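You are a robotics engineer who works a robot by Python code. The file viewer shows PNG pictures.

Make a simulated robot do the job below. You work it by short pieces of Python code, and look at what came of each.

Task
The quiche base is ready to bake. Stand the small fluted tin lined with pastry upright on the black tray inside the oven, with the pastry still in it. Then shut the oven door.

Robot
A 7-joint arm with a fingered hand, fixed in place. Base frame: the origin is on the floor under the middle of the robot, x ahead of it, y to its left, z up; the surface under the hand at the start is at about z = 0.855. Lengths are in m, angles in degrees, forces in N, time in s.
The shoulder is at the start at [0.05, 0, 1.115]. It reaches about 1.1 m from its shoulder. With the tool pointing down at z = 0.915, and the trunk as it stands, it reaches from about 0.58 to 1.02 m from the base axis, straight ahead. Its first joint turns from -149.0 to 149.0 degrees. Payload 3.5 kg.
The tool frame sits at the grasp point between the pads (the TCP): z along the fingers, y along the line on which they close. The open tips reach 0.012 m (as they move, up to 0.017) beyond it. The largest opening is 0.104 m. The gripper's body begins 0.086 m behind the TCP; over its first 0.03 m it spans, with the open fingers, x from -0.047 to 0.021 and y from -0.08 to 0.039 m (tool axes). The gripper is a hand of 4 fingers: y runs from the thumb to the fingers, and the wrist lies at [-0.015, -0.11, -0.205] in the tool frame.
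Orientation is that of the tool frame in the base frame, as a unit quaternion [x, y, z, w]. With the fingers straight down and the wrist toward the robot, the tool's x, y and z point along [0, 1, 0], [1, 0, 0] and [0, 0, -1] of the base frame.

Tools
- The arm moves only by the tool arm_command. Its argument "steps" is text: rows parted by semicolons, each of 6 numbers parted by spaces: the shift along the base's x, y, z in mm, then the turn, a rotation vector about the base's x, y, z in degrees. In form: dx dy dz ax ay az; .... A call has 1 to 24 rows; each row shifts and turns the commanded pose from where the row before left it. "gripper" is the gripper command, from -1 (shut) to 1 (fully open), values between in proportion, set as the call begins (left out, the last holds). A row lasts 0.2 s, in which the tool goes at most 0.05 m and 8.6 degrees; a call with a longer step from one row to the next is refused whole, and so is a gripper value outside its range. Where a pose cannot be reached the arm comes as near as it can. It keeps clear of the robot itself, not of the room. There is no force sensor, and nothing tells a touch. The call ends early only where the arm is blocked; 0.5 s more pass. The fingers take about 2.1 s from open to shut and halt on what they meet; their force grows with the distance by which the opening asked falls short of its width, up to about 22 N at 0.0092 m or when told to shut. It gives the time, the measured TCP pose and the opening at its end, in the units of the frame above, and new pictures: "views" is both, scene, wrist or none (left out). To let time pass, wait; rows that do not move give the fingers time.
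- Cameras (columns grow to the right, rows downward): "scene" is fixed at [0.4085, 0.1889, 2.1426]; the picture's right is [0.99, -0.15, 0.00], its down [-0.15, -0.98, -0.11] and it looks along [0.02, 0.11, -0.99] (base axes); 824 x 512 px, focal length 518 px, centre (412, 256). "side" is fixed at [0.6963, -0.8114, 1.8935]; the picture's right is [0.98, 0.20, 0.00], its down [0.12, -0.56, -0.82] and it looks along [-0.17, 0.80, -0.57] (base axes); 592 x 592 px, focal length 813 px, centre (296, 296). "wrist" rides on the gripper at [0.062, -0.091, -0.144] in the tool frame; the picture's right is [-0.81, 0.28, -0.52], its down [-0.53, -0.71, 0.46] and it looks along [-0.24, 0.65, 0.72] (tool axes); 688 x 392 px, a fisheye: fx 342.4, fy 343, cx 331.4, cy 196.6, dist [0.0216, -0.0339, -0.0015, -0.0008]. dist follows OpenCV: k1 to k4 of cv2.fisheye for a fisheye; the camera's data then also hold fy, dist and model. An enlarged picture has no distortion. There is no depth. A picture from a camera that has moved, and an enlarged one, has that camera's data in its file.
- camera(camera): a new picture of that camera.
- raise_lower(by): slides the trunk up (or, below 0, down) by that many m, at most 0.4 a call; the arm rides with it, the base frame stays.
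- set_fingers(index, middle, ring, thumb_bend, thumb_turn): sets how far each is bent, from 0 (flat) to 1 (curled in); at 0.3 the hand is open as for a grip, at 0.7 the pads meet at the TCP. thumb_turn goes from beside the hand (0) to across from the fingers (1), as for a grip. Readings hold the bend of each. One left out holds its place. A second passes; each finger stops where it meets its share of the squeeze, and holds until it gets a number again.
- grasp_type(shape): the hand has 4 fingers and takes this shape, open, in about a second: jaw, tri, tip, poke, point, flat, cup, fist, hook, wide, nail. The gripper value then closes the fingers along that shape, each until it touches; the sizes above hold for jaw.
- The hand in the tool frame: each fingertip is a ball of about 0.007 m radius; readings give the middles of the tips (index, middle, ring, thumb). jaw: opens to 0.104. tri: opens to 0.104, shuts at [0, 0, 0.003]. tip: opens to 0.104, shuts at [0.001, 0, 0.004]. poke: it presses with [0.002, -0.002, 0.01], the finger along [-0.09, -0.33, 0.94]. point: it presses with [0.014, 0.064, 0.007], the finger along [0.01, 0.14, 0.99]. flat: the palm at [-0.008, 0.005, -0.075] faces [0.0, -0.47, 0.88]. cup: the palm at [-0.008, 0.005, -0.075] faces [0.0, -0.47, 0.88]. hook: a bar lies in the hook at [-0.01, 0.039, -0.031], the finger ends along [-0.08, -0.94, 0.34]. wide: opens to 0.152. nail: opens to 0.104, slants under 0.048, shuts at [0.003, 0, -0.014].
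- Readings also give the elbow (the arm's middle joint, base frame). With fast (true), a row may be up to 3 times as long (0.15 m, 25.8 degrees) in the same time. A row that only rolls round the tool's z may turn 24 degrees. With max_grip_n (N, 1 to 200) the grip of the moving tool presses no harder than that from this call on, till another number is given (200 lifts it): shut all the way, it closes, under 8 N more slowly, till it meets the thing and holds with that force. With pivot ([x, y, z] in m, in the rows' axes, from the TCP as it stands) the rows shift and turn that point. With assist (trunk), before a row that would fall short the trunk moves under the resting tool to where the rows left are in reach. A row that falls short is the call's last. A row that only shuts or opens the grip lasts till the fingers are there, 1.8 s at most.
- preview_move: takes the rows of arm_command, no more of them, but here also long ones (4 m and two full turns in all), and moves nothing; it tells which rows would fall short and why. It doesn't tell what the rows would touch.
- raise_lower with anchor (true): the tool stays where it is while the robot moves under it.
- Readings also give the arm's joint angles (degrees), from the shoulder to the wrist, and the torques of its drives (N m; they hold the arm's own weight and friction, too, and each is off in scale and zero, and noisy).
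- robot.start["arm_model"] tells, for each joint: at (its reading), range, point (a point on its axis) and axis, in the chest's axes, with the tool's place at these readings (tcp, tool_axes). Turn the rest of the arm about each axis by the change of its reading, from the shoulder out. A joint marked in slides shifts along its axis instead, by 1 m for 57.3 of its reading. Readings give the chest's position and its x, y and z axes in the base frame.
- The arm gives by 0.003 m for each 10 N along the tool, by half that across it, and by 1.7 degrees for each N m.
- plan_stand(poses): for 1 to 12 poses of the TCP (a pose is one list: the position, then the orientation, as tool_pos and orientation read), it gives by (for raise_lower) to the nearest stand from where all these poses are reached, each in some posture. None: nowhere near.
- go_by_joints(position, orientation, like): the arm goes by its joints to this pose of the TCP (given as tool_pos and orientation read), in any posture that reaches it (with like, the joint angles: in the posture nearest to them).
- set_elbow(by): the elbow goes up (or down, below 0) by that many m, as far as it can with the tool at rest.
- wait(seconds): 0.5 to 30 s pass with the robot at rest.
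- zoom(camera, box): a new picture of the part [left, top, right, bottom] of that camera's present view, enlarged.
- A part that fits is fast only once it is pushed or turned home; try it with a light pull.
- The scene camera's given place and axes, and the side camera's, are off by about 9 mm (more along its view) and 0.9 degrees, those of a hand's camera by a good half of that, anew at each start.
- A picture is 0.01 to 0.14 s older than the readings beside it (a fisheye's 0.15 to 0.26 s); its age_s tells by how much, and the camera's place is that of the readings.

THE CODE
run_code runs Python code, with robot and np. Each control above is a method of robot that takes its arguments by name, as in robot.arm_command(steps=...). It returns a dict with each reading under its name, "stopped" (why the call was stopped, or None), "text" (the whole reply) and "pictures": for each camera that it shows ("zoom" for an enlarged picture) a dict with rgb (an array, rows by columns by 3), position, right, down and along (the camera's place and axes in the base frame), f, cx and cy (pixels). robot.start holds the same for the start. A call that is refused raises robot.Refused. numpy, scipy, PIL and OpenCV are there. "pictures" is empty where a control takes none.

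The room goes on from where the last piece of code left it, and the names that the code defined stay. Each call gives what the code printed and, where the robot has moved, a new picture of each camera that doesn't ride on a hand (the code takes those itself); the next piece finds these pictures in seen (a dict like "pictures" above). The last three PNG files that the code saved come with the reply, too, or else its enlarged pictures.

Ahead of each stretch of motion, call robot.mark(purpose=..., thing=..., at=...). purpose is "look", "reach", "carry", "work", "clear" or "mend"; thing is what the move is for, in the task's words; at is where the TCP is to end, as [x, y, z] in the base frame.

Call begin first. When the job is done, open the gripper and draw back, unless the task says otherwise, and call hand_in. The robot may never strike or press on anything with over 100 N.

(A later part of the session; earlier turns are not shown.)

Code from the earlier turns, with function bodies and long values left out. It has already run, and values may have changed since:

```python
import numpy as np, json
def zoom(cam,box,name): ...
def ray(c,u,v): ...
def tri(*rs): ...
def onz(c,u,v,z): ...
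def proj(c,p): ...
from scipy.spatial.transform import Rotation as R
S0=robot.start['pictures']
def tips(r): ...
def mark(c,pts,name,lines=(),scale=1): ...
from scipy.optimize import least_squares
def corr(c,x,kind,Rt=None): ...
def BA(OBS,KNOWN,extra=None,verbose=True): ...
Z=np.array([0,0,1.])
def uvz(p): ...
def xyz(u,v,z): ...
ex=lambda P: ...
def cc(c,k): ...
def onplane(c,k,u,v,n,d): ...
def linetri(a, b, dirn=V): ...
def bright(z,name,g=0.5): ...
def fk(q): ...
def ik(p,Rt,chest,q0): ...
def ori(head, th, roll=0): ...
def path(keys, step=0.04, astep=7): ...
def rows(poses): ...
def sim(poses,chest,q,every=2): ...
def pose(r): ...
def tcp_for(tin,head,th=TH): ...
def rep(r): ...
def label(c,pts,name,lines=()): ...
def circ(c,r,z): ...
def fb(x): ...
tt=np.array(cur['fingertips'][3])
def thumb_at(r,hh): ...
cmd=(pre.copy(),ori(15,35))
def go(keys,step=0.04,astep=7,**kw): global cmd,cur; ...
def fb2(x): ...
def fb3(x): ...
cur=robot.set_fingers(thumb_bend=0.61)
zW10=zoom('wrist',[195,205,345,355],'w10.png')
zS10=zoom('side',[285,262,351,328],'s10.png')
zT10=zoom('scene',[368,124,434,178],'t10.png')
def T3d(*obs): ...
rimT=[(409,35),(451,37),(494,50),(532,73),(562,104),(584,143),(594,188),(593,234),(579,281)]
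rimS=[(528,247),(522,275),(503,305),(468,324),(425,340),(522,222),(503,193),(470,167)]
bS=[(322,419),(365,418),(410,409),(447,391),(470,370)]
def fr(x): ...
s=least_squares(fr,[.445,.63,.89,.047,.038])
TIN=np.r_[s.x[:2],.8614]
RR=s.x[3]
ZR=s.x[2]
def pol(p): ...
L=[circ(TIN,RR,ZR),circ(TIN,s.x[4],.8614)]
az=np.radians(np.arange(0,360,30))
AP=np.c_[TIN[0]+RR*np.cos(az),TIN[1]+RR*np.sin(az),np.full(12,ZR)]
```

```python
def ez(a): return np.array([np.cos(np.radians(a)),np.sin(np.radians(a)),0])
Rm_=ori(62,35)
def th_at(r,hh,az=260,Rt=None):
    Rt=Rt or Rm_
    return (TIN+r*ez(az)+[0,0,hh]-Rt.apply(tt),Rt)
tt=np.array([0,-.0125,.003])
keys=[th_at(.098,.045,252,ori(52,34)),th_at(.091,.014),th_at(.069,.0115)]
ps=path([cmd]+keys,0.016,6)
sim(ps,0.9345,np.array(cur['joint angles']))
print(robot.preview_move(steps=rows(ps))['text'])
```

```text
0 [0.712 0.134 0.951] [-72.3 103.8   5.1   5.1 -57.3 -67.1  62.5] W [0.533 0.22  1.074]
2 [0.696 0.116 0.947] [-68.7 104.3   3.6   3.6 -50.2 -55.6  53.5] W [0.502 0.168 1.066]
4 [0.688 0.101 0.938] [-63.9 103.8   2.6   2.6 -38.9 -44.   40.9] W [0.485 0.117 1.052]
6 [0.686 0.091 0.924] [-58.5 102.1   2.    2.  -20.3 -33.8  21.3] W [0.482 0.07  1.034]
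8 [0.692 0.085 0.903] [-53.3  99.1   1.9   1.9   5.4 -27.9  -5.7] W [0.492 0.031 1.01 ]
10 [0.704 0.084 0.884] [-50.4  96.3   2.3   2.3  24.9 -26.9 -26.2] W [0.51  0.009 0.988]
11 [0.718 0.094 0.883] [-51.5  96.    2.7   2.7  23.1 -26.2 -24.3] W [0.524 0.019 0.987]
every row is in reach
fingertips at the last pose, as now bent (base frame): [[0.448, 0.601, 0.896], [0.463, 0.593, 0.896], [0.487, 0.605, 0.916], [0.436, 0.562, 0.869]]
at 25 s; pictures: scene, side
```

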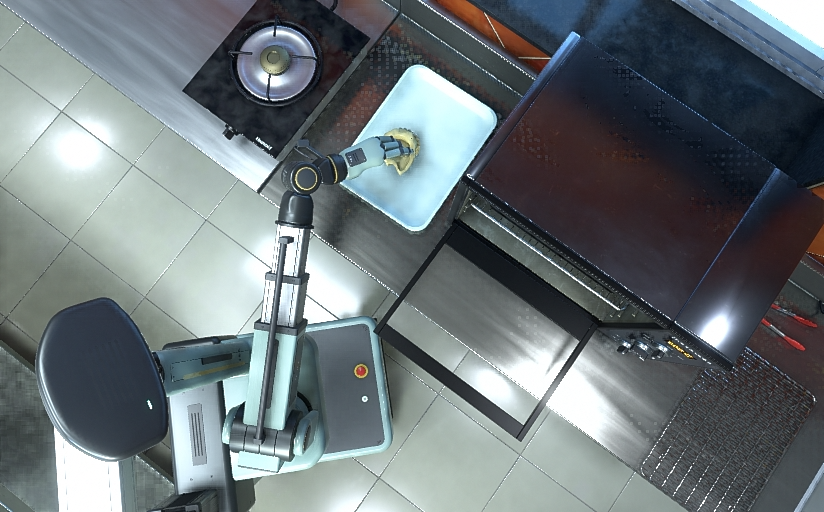

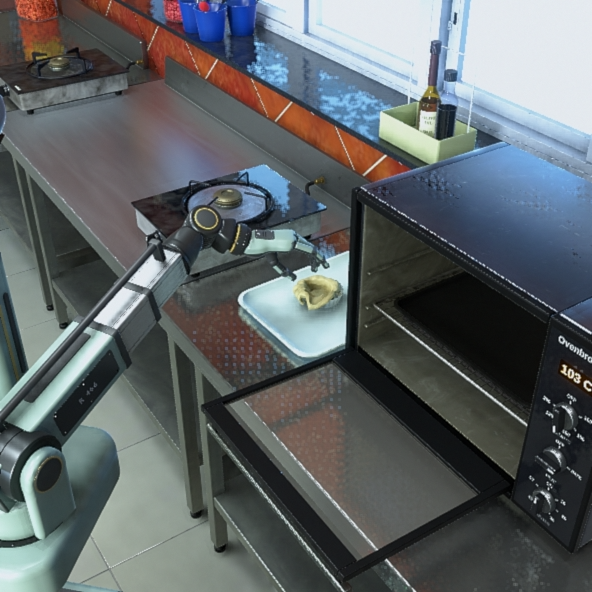

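```python
robot.mark(purpose='mend',thing='pastry flap hanging over the rim',at=keys[-1][0].tolist())
cur=robot.set_fingers(index=0.3,middle=0.3,thumb_bend=0.66);rep(cur)
go(keys,0.016,6)
for f in tips(cur): print(pol(f))
def looks(cw=None,w=105):
    global zW,zS,zTT
    c=TIN+[0,0,.02]
    Wn=robot.camera(camera='wrist')['pictures']['wrist']
    u,v=proj(cc(Wn,'wrist'),c)[0]; u=np.clip(u,w,688-w);v=np.clip(v,w,392-w)
    zW=zoom('wrist',[u-w,v-w,u+w,v+w],'w.png')
    u,v=proj(cc(S0['side'],'side'),c)[0]; zS=zoom('side',[u-45,v-45,u+45,v+45],'s.png')
    u,v=proj(cc(S0['scene'],'scene'),c)[0]; zTT=zoom('scene',[u-45,v-33,u+45,v+33],'t.png')
looks()
```

```text
stopped None t 26.8 tcp [0.4086, 0.5982, 0.9504] uvz [0.7119 0.1341 0.9504] gap 0.0384 bend [0.44, 0.31, 0.3, 0.66, 1.0]
 q [-72.1, 104.0, 5.0, 5.0, -57.2, -66.8, 62.4] tq [-0.42, 19.08, 8.55, 7.04, -0.94, 0.28, 0.09] chest [-0.0008, 0.0008, 0.9345]
 tips [[0.006, 0.0402, 0.005], [-0.0109, 0.0584, 0.0036], [-0.0264, 0.0596, -0.0001], [-0.0022, -0.0114, 0.0023]]
stopped None t 30.0 tcp [0.4416, 0.5742, 0.8817] uvz [0.7183 0.0938 0.8817] gap 0.0383 bend [0.44, 0.3, 0.3, 0.67, 1.0]
 q [-51.2, 96.2, 2.7, 2.7, 23.8, -26.5, -24.6] tq [-1.07, 17.8, 3.55, 2.73, 0.09, 0.73, 0.1] chest [-0.0006, 0.0006, 0.9345]
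 tips [[0.006, 0.0402, 0.005], [-0.0113, 0.0593, 0.0039], [-0.0264, 0.0596, -0.0001], [-0.0022, -0.0114, 0.0023]]
 err mm [ 0.6278 -0.0255 -0.8272] [ 0.0938  0.2187 -0.0851]
r 0.0264 az 279 h 0.0393
r 0.0339 az 322 h 0.0511
r 0.0492 az 323 h 0.0544
r 0.0692 az 262 h 0.0119
at 30 s; pictures: scene, side, w.png, s.png, t.png
```

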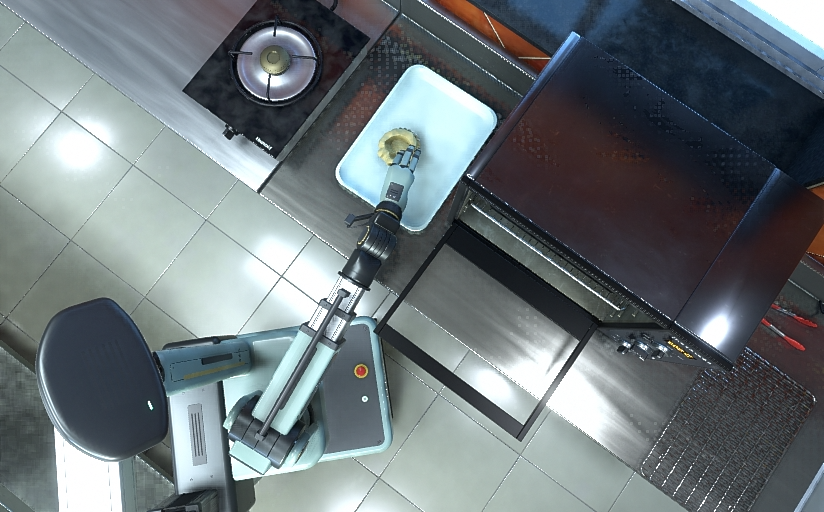

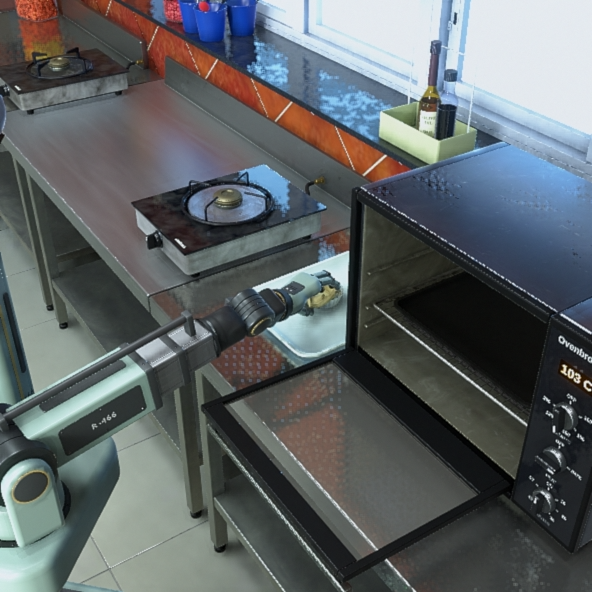

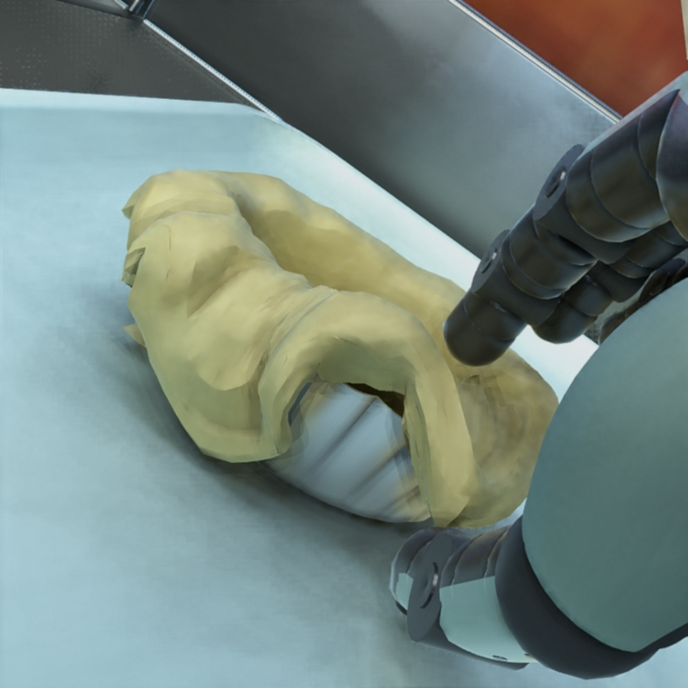

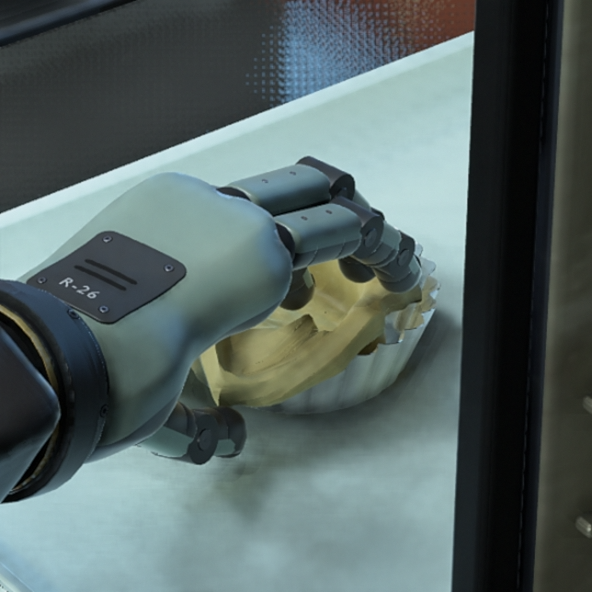

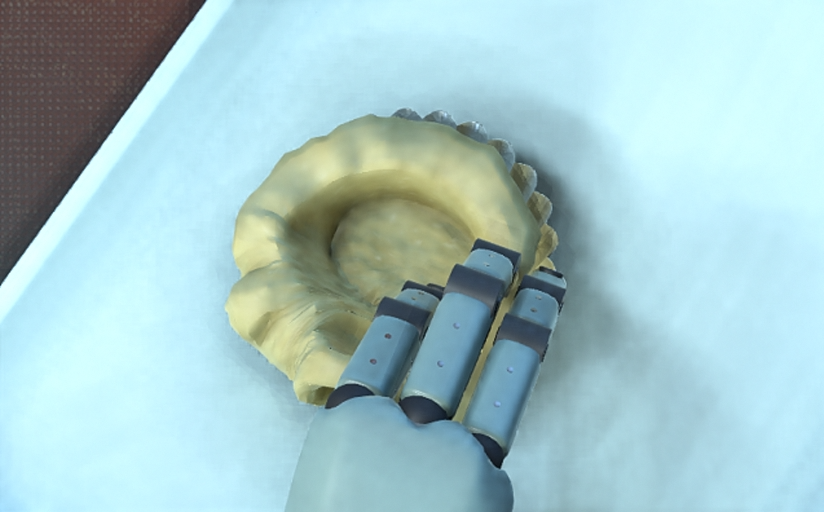

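```python
keys=[th_at(.066,.020,262),th_at(.061,.032,263),th_at(.054,.040,264)]
robot.mark(purpose='mend',thing='pastry flap hanging over the rim',at=keys[-1][0].tolist())
go(keys,0.005,6)
```

```text
stopped None t 32.0 tcp [0.4465, 0.5877, 0.91] uvz [0.7313 0.0998 0.91  ] gap 0.0383 bend [0.44, 0.3, 0.3, 0.67, 1.0]
 q [-51.7, 99.1, 3.2, 3.2, 20.7, -29.1, -21.1] tq [-0.84, 18.36, 5.88, 4.54, 0.06, 0.75, 0.16] chest [-0.0006, 0.0007, 0.9345]
 tips [[0.006, 0.0402, 0.005], [-0.0113, 0.0593, 0.0039], [-0.0264, 0.0596, -0.0001], [-0.0022, -0.0114, 0.0023]]
 err mm [-0.8094 -0.7731 -1.0272] [-0.0276  0.326   0.0724]
at 32 s; pictures: scene, side
```

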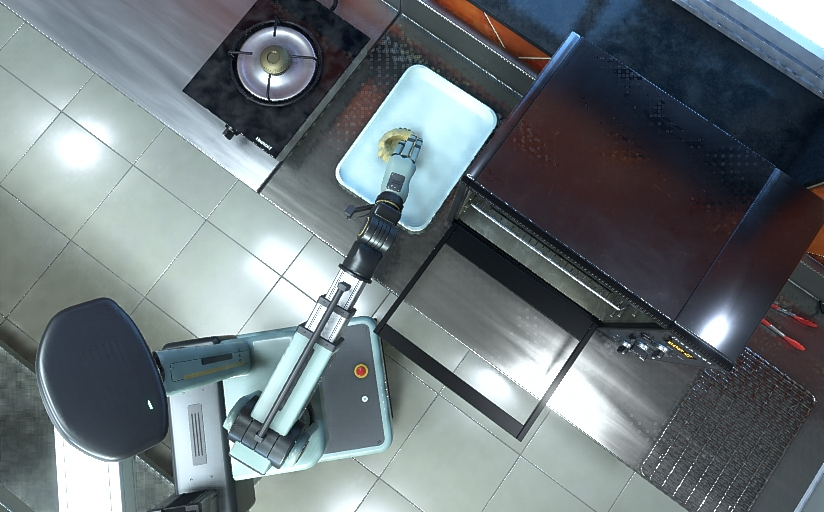

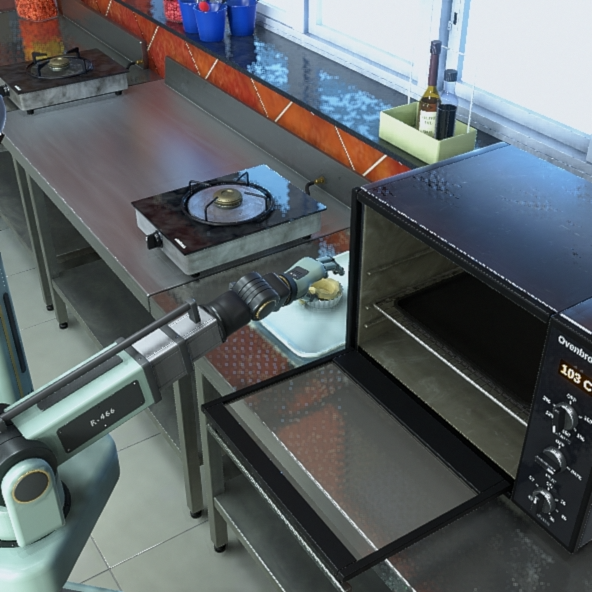

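```python
looks()
```

```text
at 32 s; pictures: w.png, s.png, t.png
```

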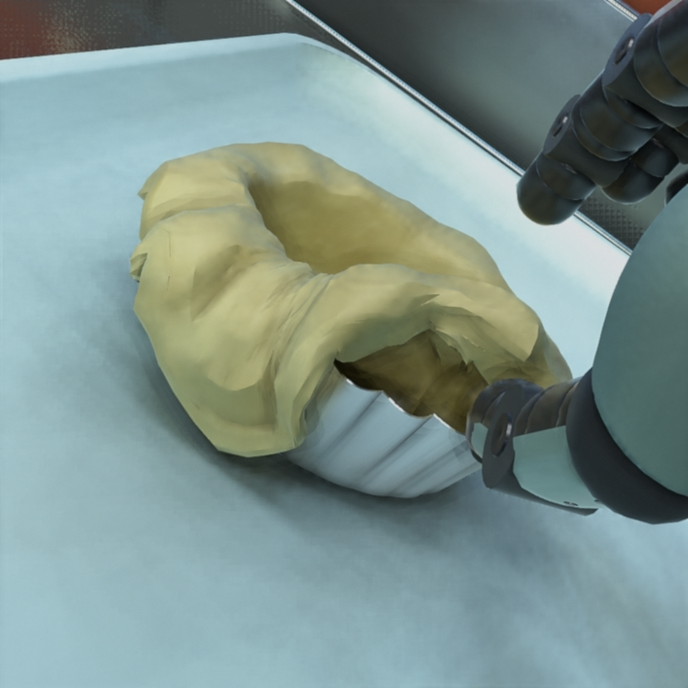

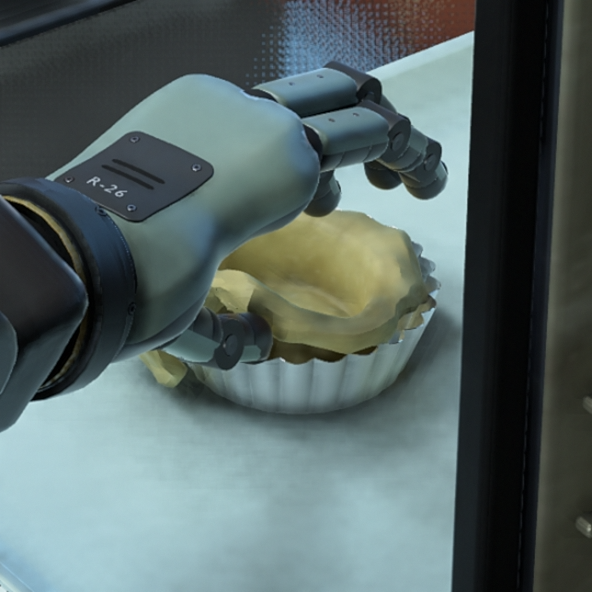

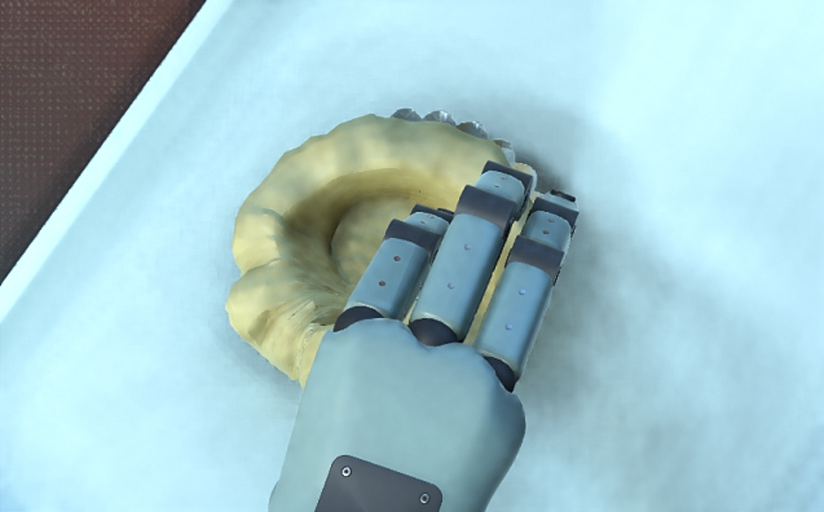

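```python
for n,o in dict(a=[(zS,'side',176,387),(zW,'wrist',296,450),(zW10,'wrist',388,572)],
  a2=[(zS,'side',176,387),(zW,'wrist',296,450)],
  b=[(zW,'wrist',222,455),(zW10,'wrist',262,576)],
  b2=[(zW,'wrist',222,455),(zS,'side',160,385)],
  c=[(zW,'wrist',134,310),(zW10,'wrist',163,525),(zTT,'scene',226,308)],
  d=[(zW,'wrist',138,193),(zW10,'wrist',3,342)],
  tipf=[(zW,'wrist',540,320),(zS,'side',250,288)]).items():
    p,e=T3d(*o);print(n,p,pol(p),np.round(e,4))
label(cc(zW,'wrist'),AP,'w.png',L);label(cc(zS,'side'),AP,'s.png',L);label(cc(zTT,'scene'),AP,'t.png',L)
```

```text
a [0.417  0.5902 0.8738] r 0.0547 az 234 h 0.0124 [0.0027 0.0036 0.0012]
a2 [0.4176 0.5914 0.8735] r 0.0534 az 234 h 0.0121 [0.0031 0.0031]
b [0.4131 0.605  0.8614] r 0.0465 az 220 h -0.0000 [0.0007 0.0007]
b2 [0.4101 0.5998 0.865 ] r 0.0522 az 222 h 0.0036 [0.0012 0.0012]
c [0.3887 0.6229 0.8803] r 0.0614 az 191 h 0.0189 [0.0033 0.0015 0.0043]
d [0.3949 0.6554 0.8833] r 0.0579 az 159 h 0.0219 [0.0003 0.0003]
tipf [0.442  0.586  0.9179] r 0.0492 az 262 h 0.0565 [0.0014 0.0014]
at 32 s; pictures: w.png, s.png, t.png
```

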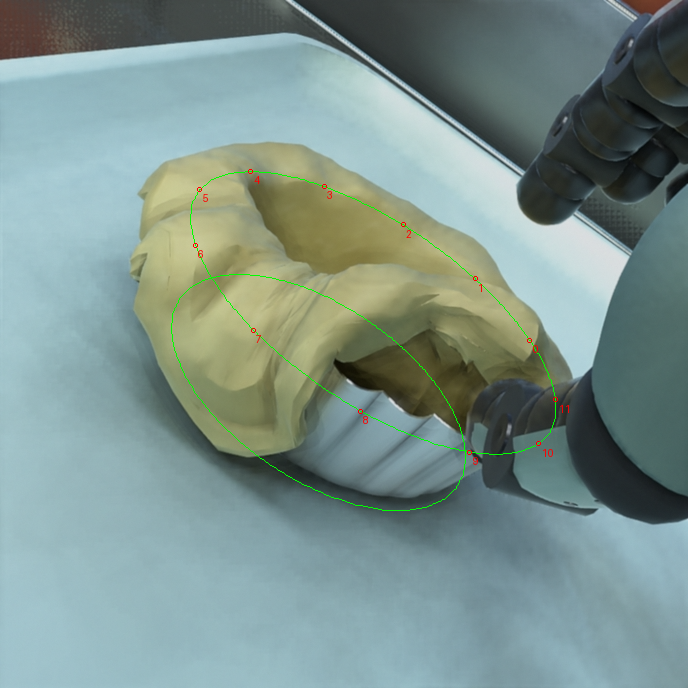

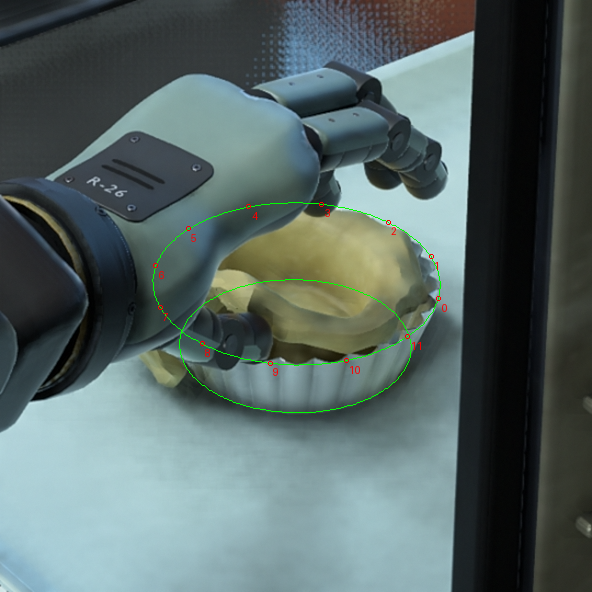

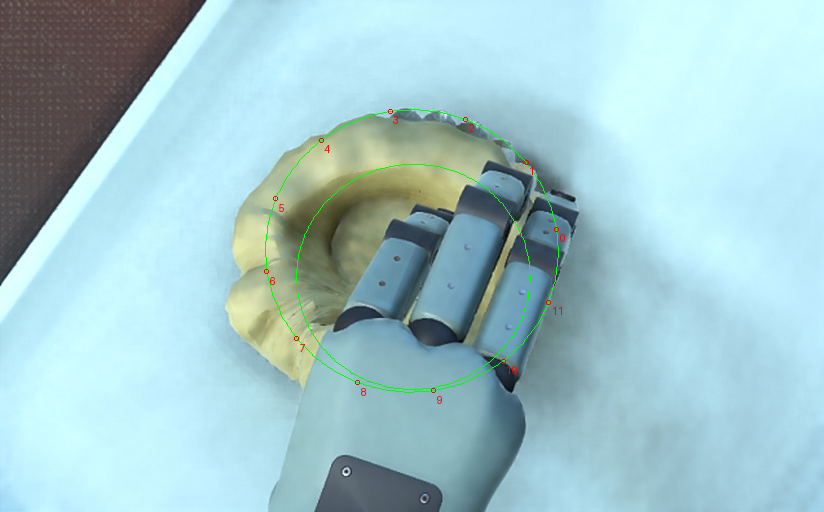

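```python
Rm2=ori(40,35)
keys=[th_at(.072,.038,259,ori(61,35)),th_at(.082,.024,235,ori(50,35)),th_at(.074,.0115,211,Rm2)]
robot.mark(purpose='mend',thing='pastry drooping over the rim',at=keys[-1][0].tolist())
go(keys,0.012,5)
for f in tips(cur): print(pol(f))
```

```text
stopped None t 34.1 tcp [0.3903, 0.6023, 0.8841] uvz [0.7019 0.1499 0.8841] gap 0.0383 bend [0.44, 0.3, 0.3, 0.67, 1.0]
 q [-67.3, 96.1, 2.8, 2.8, -47.9, -36.1, 50.7] tq [-0.2, 17.05, 3.73, 2.79, -0.48, 0.56, 0.05] chest [-0.0007, 0.0007, 0.9345]
 tips [[0.006, 0.0402, 0.005], [-0.0113, 0.0593, 0.0039], [-0.0264, 0.0596, -0.0001], [-0.0022, -0.0114, 0.0023]]
 err mm [-1.75    0.2814  1.5728] [-0.0317 -0.2185 -0.0639]
r 0.0355 az 188 h 0.0417
r 0.0151 az 214 h 0.0537
r 0.0217 az 258 h 0.0572
r 0.0745 az 212 h 0.0143
at 34 s; pictures: scene, side
```

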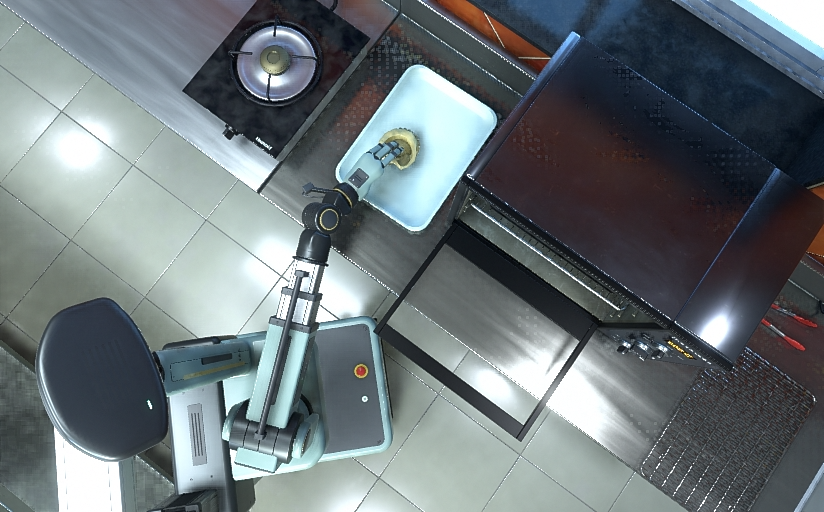

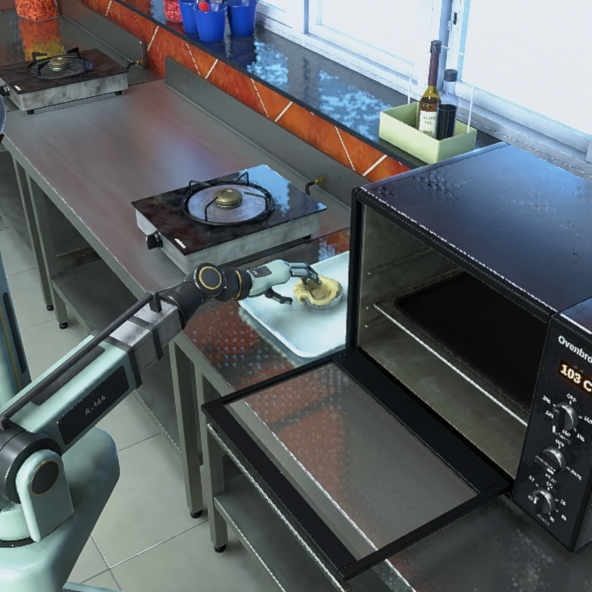

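```python
looks()
```

```text
at 34 s; pictures: w.png, s.png, t.png
```

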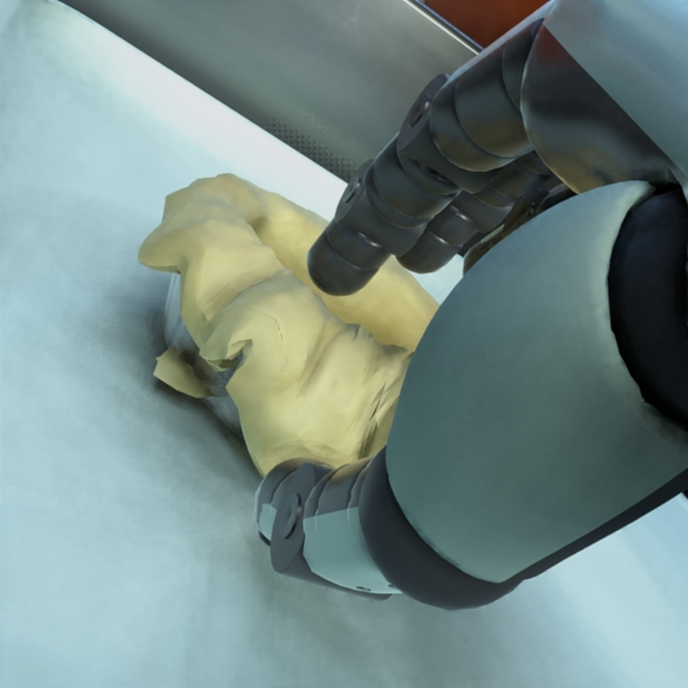

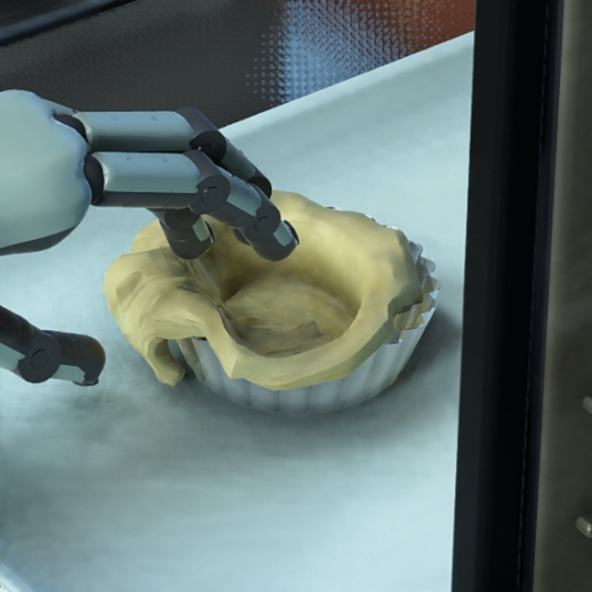

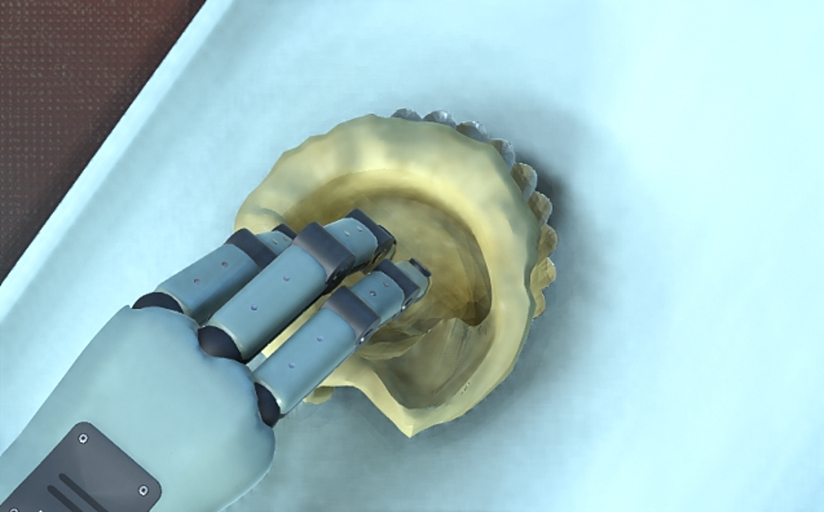

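```python
keys=[th_at(.064,.009,210,Rm2),th_at(.0545,.0095,210,Rm2),th_at(.0545,.02,210,Rm2),th_at(.056,.031,210,Rm2),th_at(.051,.040,210,Rm2)]
robot.mark(purpose='mend',thing='pastry drooping over the rim',at=keys[-1][0].tolist())
go(keys,0.005,5)
for f in tips(cur): print(pol(f))
```

```text
stopped None t 37.0 tcp [0.4101, 0.615, 0.9106] uvz [0.7249 0.1449 0.9106] gap 0.0378 bend [0.44, 0.3, 0.3, 0.67, 1.0]
 q [-65.8, 99.0, 3.5, 3.4, -43.4, -37.0, 45.4] tq [-0.63, 18.67, 5.67, 4.42, -0.51, 0.46, 0.07] chest [-0.0007, 0.0008, 0.9345]
 tips [[0.006, 0.0402, 0.005], [-0.0113, 0.0593, 0.0039], [-0.0264, 0.0596, -0.0001], [-0.0016, -0.0119, 0.0032]]
 err mm [-1.213   0.3686 -0.4272] [-0.0775 -0.235   0.0813]
r 0.0174 az 153 h 0.0682
r 0.0084 az 32 h 0.0802
r 0.0175 az 331 h 0.0837
r 0.0510 az 211 h 0.0397
at 37 s; pictures: scene, side
```

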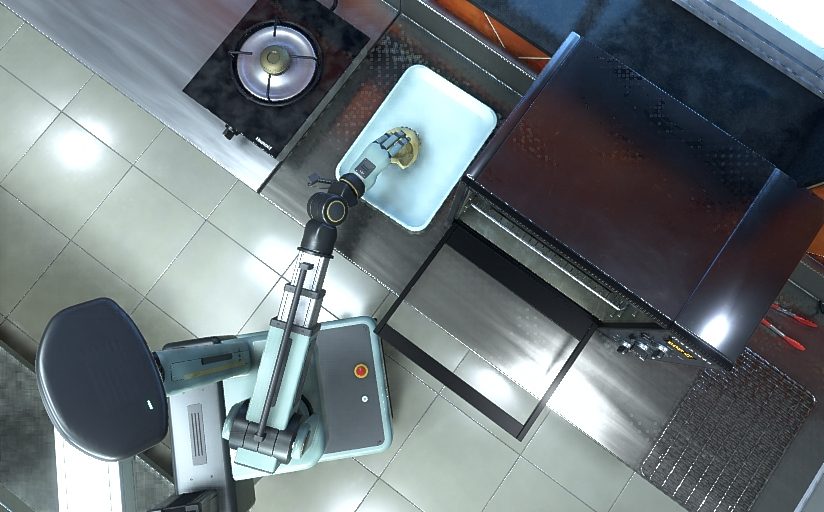

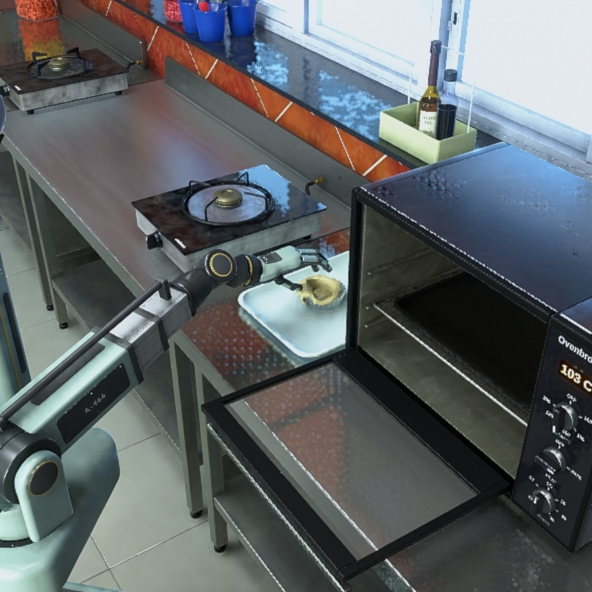

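```python
looks()
```

```text
at 37 s; pictures: w.png, s.png, t.png
```

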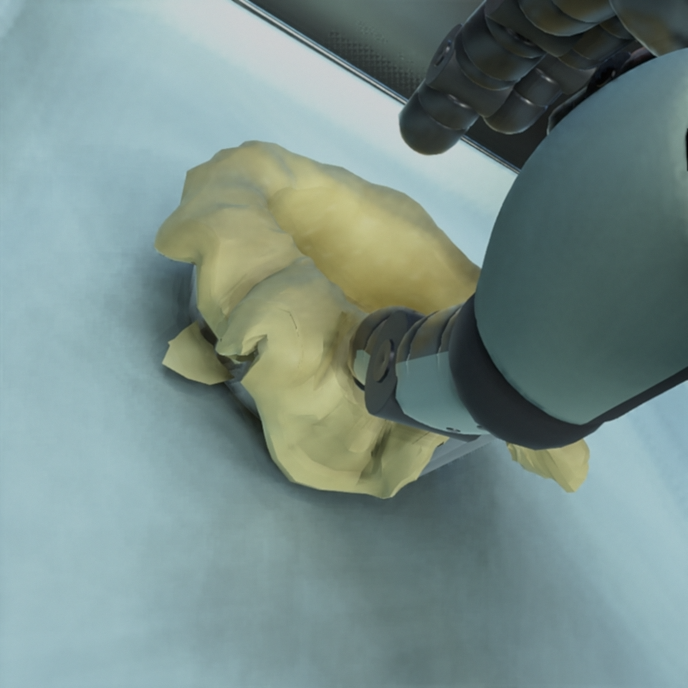

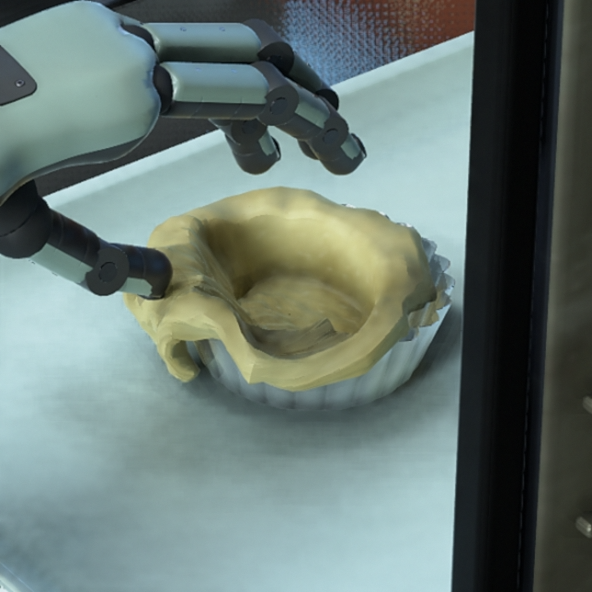

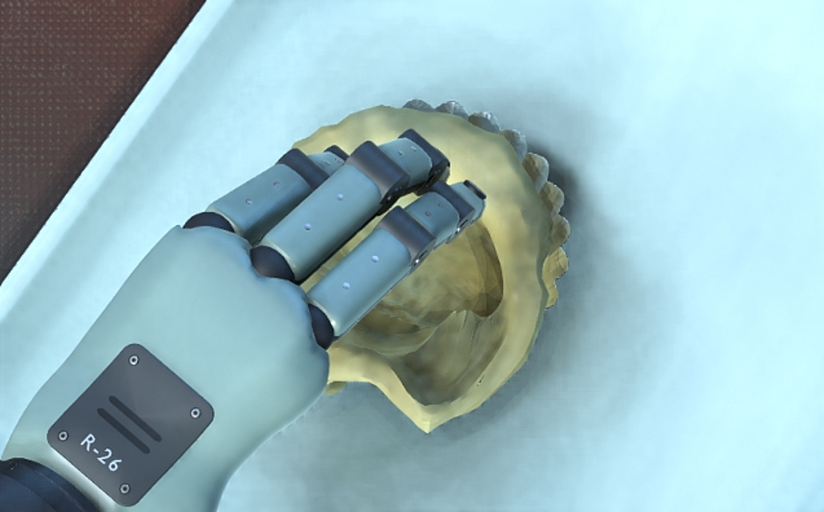

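```python
rimT=[(415,99),(452,101),(489,114),(520,134),(546,163),(562,195),(570,229),(568,264),(557,298)]
bS=[(232,392),(262,405),(300,410),(340,407),(380,395),(408,376)]
rimS=[(454,280),(450,303),(436,243)]
def fitTin(zT_,rimT,zS_,rimS,bS,z0=.8614):
    def fr(x):
        E=np.array([onplane(zT_,'scene',*a,Z,z0+.0255) for a in rimT]+[onplane(zS_,'side',*a,Z,z0+.0255) for a in rimS])
        B=np.array([onplane(zS_,'side',*a,Z,z0) for a in bS])
        return np.r_[np.hypot(*(E[:,:2]-x[:2]).T)-.0477,np.hypot(*(B[:,:2]-x[:2]).T)-.0388]
    s=least_squares(fr,TIN[:2]);print(s.x,s.fun);return np.r_[s.x,z0]
TIN=fitTin(zTT,rimT,zS,rimS,bS)
PSI=35;PHI=40
def side(psi,phi=PHI,bank=1.5): return R.from_rotvec(ez(psi)*np.radians(bank))*ori(psi,90-phi,-90)
Rs=side(PSI)
GT=np.array([[.006,.062,.002],[-.0114,.062,.003],[-.028,.078,-.006],[0,-.040,.0025]])
def grip_at(tin,Rt,psi):
    return tin+0.0505*ez(psi-90)-0.003*ez(psi)+[0,0,.0128]-Rt.apply(GT[3])
G=grip_at(TIN,Rs,PSI)
for f in G+Rs.apply(GT): print(pol(f))
print('cam',uvz(G+Rs.apply([.062,-.091,-.144])))
PG=G+[0,0,.05]-0.02*ez(PSI)
keys=[(cmd[0]+[0,0,.035]-0.008*ez(40),ori(40,36,-12)),(PG+[0,0,.03]-0.01*ez(35),ori(36,45,-60)),(PG,Rs)]
ps=path([cmd]+keys,0.02,7.5)
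q=sim(ps,0.9345,np.array(cur['joint angles']))
OPEN=np.array(robot.start['fingertips'])
for p,Rt in ps: print([round(f[2]-TIN[2],3) for f in p+Rt.apply(OPEN)],pol(p+Rt.apply(OPEN[3])))
print(robot.preview_move(steps=rows(ps))['text'])
```

```text
[0.453  0.6374] [ 0.0003  0.0005  0.0002  0.0002  0.0002  0.0001  0.0003  0.0002  0.
  0.      0.0002 -0.      0.0002  0.0011  0.0006 -0.0001 -0.0006 -0.0008]
r 0.0521 az 133 h 0.0112
r 0.0515 az 120 h 0.0239
r 0.0673 az 118 h 0.0428
r 0.0506 az 302 h 0.0128
cam [0.6005 0.0562 0.9195]
0 [0.725 0.144 0.911] [-65.9  98.8   3.5   3.5 -43.5 -37.1  45.6] W [0.517 0.147 1.016]
2 [0.717 0.144 0.946] [-63.8 102.9   3.3   3.3 -28.2 -34.3  21.4] W [0.51  0.125 1.05 ]
4 [0.72  0.141 0.952] [-61.3 103.5   3.3   3.3 -13.  -31.4  -4.2] W [0.515 0.104 1.056]
6 [0.727 0.134 0.955] [-58.4 104.1   3.5   3.5   4.6 -32.  -32. ] W [0.527 0.08  1.062]
8 [0.733 0.128 0.957] [-55.6 104.6   3.8   3.8  19.  -36.2 -56.7] W [0.541 0.059 1.069]
10 [0.737 0.125 0.953] [-53.9 104.9   4.1   4.1  26.8 -42.3 -75.3] W [0.555 0.045 1.075]
12 [0.742 0.124 0.937] [-53.  104.1   4.5   4.5  30.3 -48.1 -90.5] W [0.572 0.039 1.071]
13 [0.745 0.124 0.927] [-52.7 103.5   4.7   4.7  31.  -50.8 -97.3] W [0.58  0.038 1.067]
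[np.float64(0.081), np.float64(0.08), np.float64(0.083), np.float64(0.014)] r 0.0947 az 214 h 0.0141
[np.float64(0.103), np.float64(0.103), np.float64(0.107), np.float64(0.036)] r 0.0991 az 218 h 0.0359
[np.float64(0.116), np.float64(0.117), np.float64(0.122), np.float64(0.049)] r 0.1006 az 222 h 0.0490
[np.float64(0.118), np.float64(0.12), np.float64(0.127), np.float64(0.053)] r 0.0984 az 226 h 0.0526
[np.float64(0.119), np.float64(0.123), np.float64(0.13), np.float64(0.056)] r 0.0950 az 232 h 0.0561
[np.float64(0.119), np.float64(0.124), np.float64(0.133), np.float64(0.06)] r 0.0912 az 238 h 0.0596
[np.float64(0.118), np.float64(0.125), np.float64(0.135), np.float64(0.063)] r 0.0877 az 245 h 0.0631
[np.float64(0.116), np.float64(0.124), np.float64(0.135), np.float64(0.067)] r 0.0850 az 252 h 0.0667
[np.float64(0.113), np.float64(0.122), np.float64(0.134), np.float64(0.07)] r 0.0832 az 259 h 0.0703
[np.float64(0.11), np.float64(0.119), np.float64(0.132), np.float64(0.074)] r 0.0821 az 265 h 0.0738
[np.float64(0.102), np.float64(0.113), np.float64(0.126), np.float64(0.075)] r 0.0809 az 271 h 0.0747
[np.float64(0.09), np.float64(0.102), np.float64(0.116), np.float64(0.072)] r 0.0790 az 276 h 0.0723
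[np.float64(0.076), np.float64(0.088), np.float64(0.103), np.float64(0.068)] r 0.0766 az 281 h 0.0678
[np.float64(0.061), np.float64(0.073), np.float64(0.088), np.float64(0.063)] r 0.0738 az 286 h 0.0625
every row is in reach
fingertips at the last pose, as now bent (base frame): [[0.414, 0.648, 0.92], [0.413, 0.669, 0.934], [0.419, 0.673, 0.949], [0.448, 0.607, 0.926]]
at 37 s; pictures: scene, side
```

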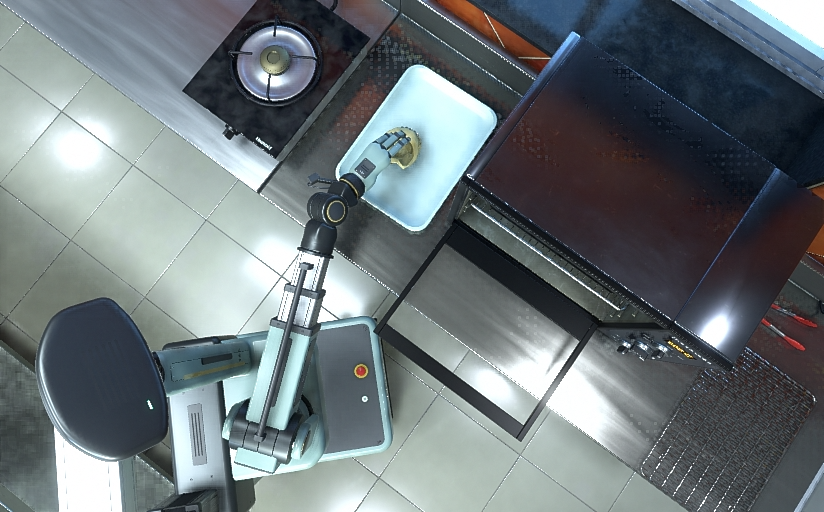

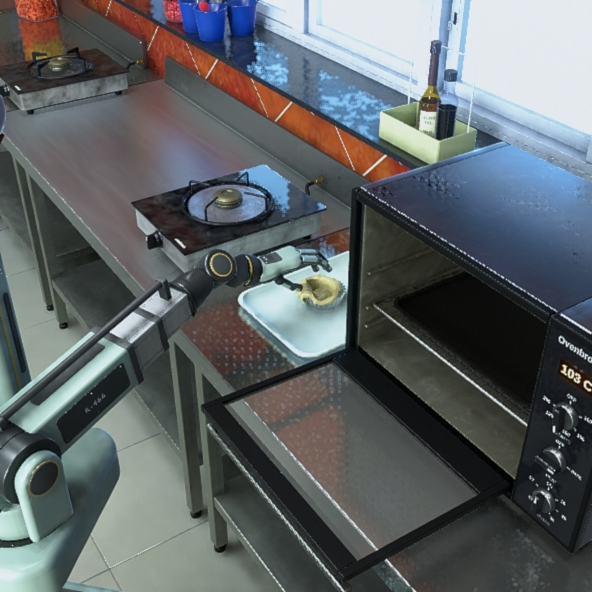

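```python
Rs=side(PSI,bank=0.8);G=grip_at(TIN,Rs,PSI);PG=G+[0,0,.05]-0.02*ez(PSI)
keys=[(cmd[0]+[0,0,.035]-0.008*ez(40),ori(40,36,-12)),(PG+[0,0,.03]-0.01*ez(35),ori(36,45,-60)),(PG,Rs)]
robot.mark(purpose='reach',thing='small fluted tin lined with pastry',at=G.tolist())
go(keys,0.02,7.5,gripper=1)
cur=robot.set_fingers(index=0.17,middle=0.17,ring=0.17);rep(cur)
for f in G+Rs.apply(cur['fingertips']): print(pol(f))
```

```text
stopped None t 40.1 tcp [0.4373, 0.615, 0.9252] uvz [0.7441 0.1257 0.9252] gap 0.0977 bend [0.3, 0.3, 0.3, 0.34, 0.97]
 q [-52.8, 103.7, 4.7, 4.7, 30.5, -51.2, -97.1] tq [-0.01, 19.04, 8.61, 6.79, 0.45, 0.47, 0.07] chest [-0.0006, 0.0007, 0.9345]
 tips [[0.0058, 0.0577, 0.003], [-0.0113, 0.0593, 0.0039], [-0.0275, 0.0602, 0.0002], [-0.0002, -0.0591, 0.0021]]
 err mm [-1.3366  0.4868 -1.1653] [0.0273 0.172  0.0629]
stopped None t 41.6 tcp [0.4376, 0.615, 0.925] uvz [0.7443 0.1254 0.925 ] gap 0.1164 bend [0.2, 0.18, 0.17, 0.34, 0.98]
 q [-52.8, 103.7, 4.7, 4.7, 30.4, -51.2, -97.1] tq [-0.45, 19.21, 8.59, 6.37, 0.38, 0.52, 0.1] chest [-0.0006, 0.0007, 0.9345]
 tips [[0.0079, 0.0719, -0.0033], [-0.011, 0.0803, -0.0008], [-0.0295, 0.077, -0.0067], [-0.0002, -0.0591, 0.0021]]
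r 0.0627 az 137 h 0.0120
r 0.0697 az 124 h 0.0250
r 0.0667 az 117 h 0.0429
r 0.0697 az 302 h 0.0129
at 42 s; pictures: scene, side
```

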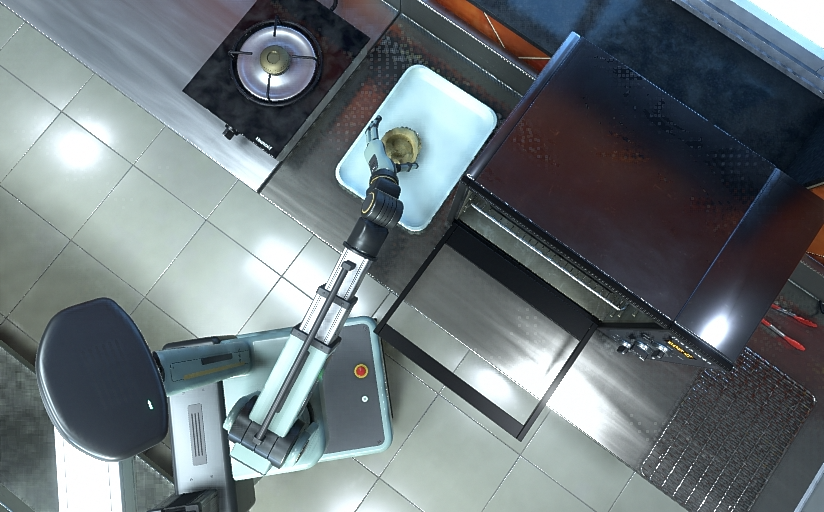

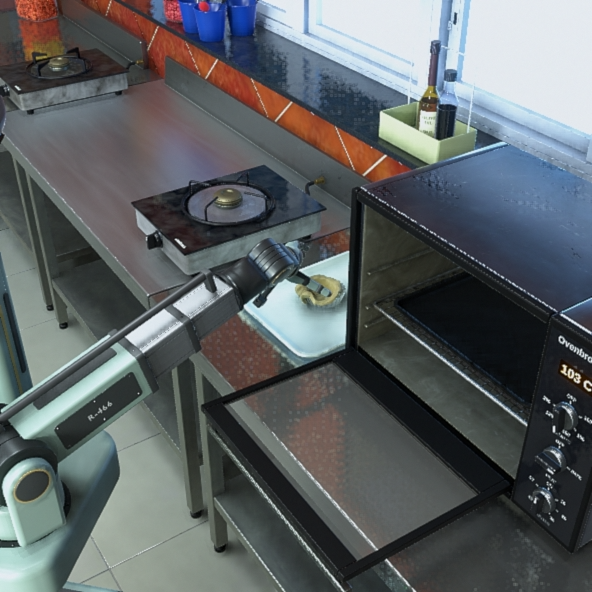

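```python
looks()
L=[circ(TIN,RR,ZR),circ(TIN,.0388,.8614)]
AP=np.c_[TIN[0]+RR*np.cos(az),TIN[1]+RR*np.sin(az),np.full(12,ZR)]
FT=G+Rs.apply(cur['fingertips'])
label(cc(zW,'wrist'),np.r_[AP,FT,tips(cur)],'w.png',L);label(cc(zS,'side'),np.r_[AP,FT,tips(cur)],'s.png',L);label(cc(zTT,'scene'),np.r_[AP,FT,tips(cur)],'t.png',L)
```

```text
at 42 s; pictures: w.png, s.png, t.png
```

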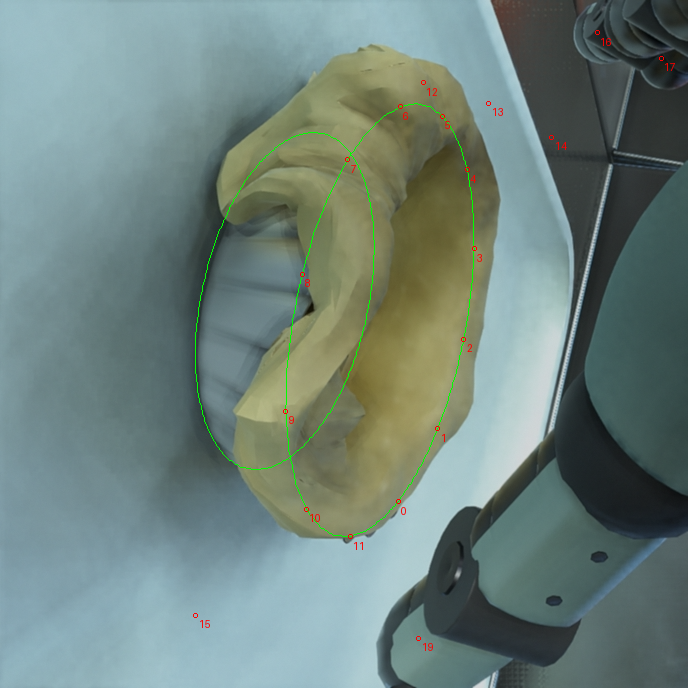

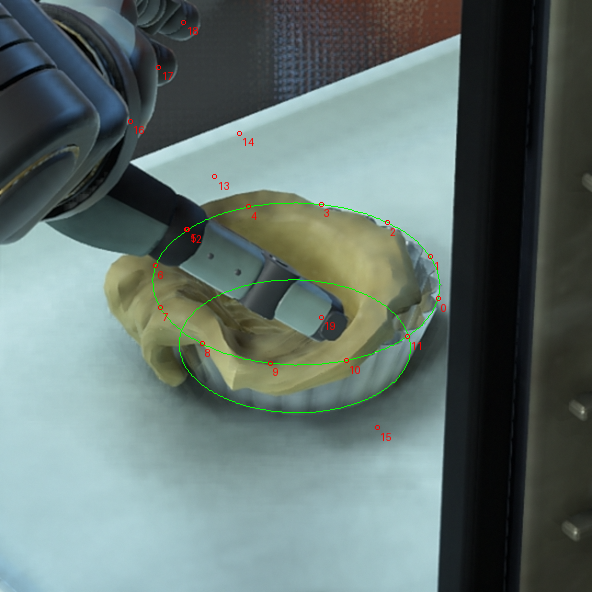

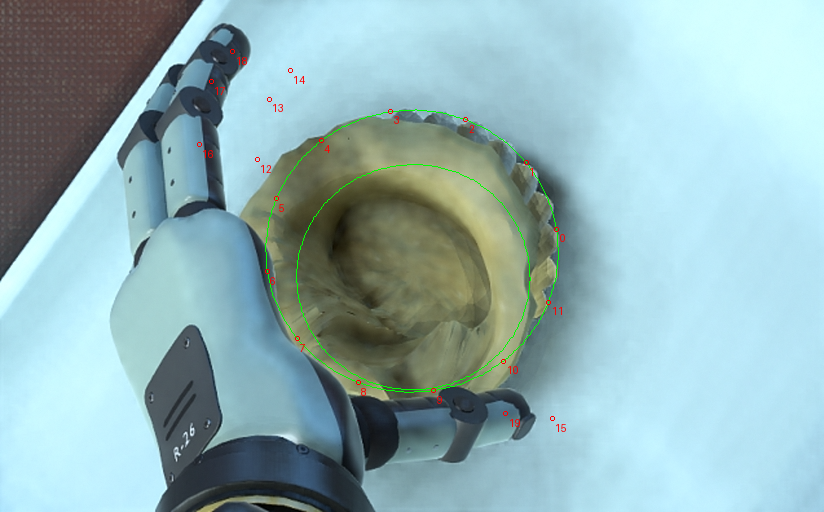

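```python
PSI=37;Rs=side(PSI,bank=0.8);G=grip_at(TIN,Rs,PSI)
robot.mark(purpose='reach',thing='small fluted tin lined with pastry',at=G.tolist())
go([(G+[0,0,.012]-0.004*ez(PSI),Rs),(G,Rs)],0.012,5,max_grip_n=10)
for f in tips(cur): print(pol(f))
```

```text
stopped None t 43.3 tcp [0.4572, 0.6267, 0.8758] uvz [0.7664 0.1199 0.8758] gap 0.1166 bend [0.2, 0.17, 0.17, 0.33, 0.99]
 q [-51.5, 98.4, 5.1, 5.1, 35.6, -48.5, -104.4] tq [0.1, 19.12, 5.61, 4.36, 0.36, 0.48, 0.08] chest [-0.0006, 0.0008, 0.9345]
 tips [[0.0079, 0.0719, -0.0033], [-0.0114, 0.0806, -0.0006], [-0.0295, 0.077, -0.0067], [-0.0005, -0.06, 0.001]]
 err mm [ 1.7823  0.6381 -0.5653] [-0.1045 -0.0807 -0.0186]
r 0.0618 az 137 h 0.0113
r 0.0695 az 124 h 0.0245
r 0.0665 az 118 h 0.0422
r 0.0711 az 305 h 0.0134
at 43 s; pictures: scene, side
```

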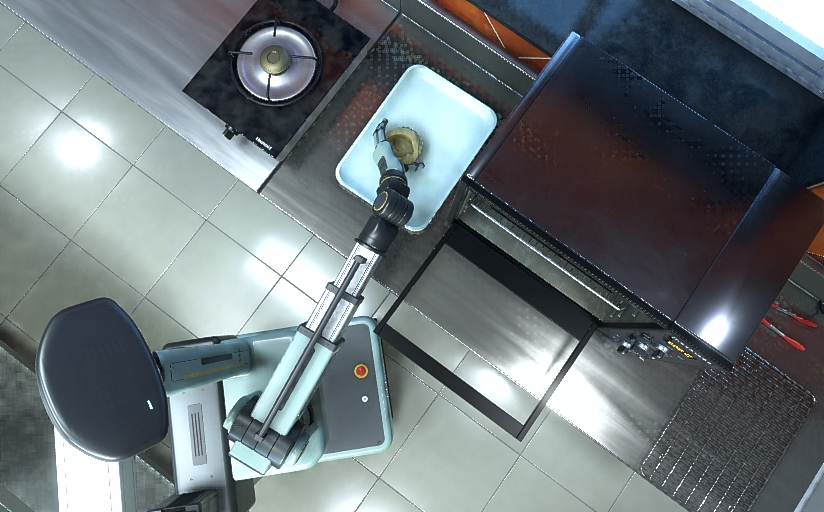

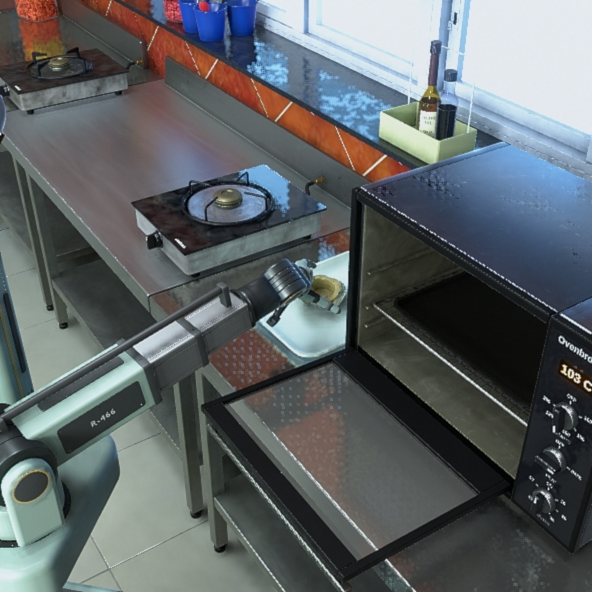

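```python
looks(w=125)
label(cc(zW,'wrist'),tips(cur),'w.png',L);label(cc(zS,'side'),tips(cur),'s.png',L);label(cc(zTT,'scene'),tips(cur),'t.png',L)
```

```text
at 43 s; pictures: w.png, s.png, t.png
```

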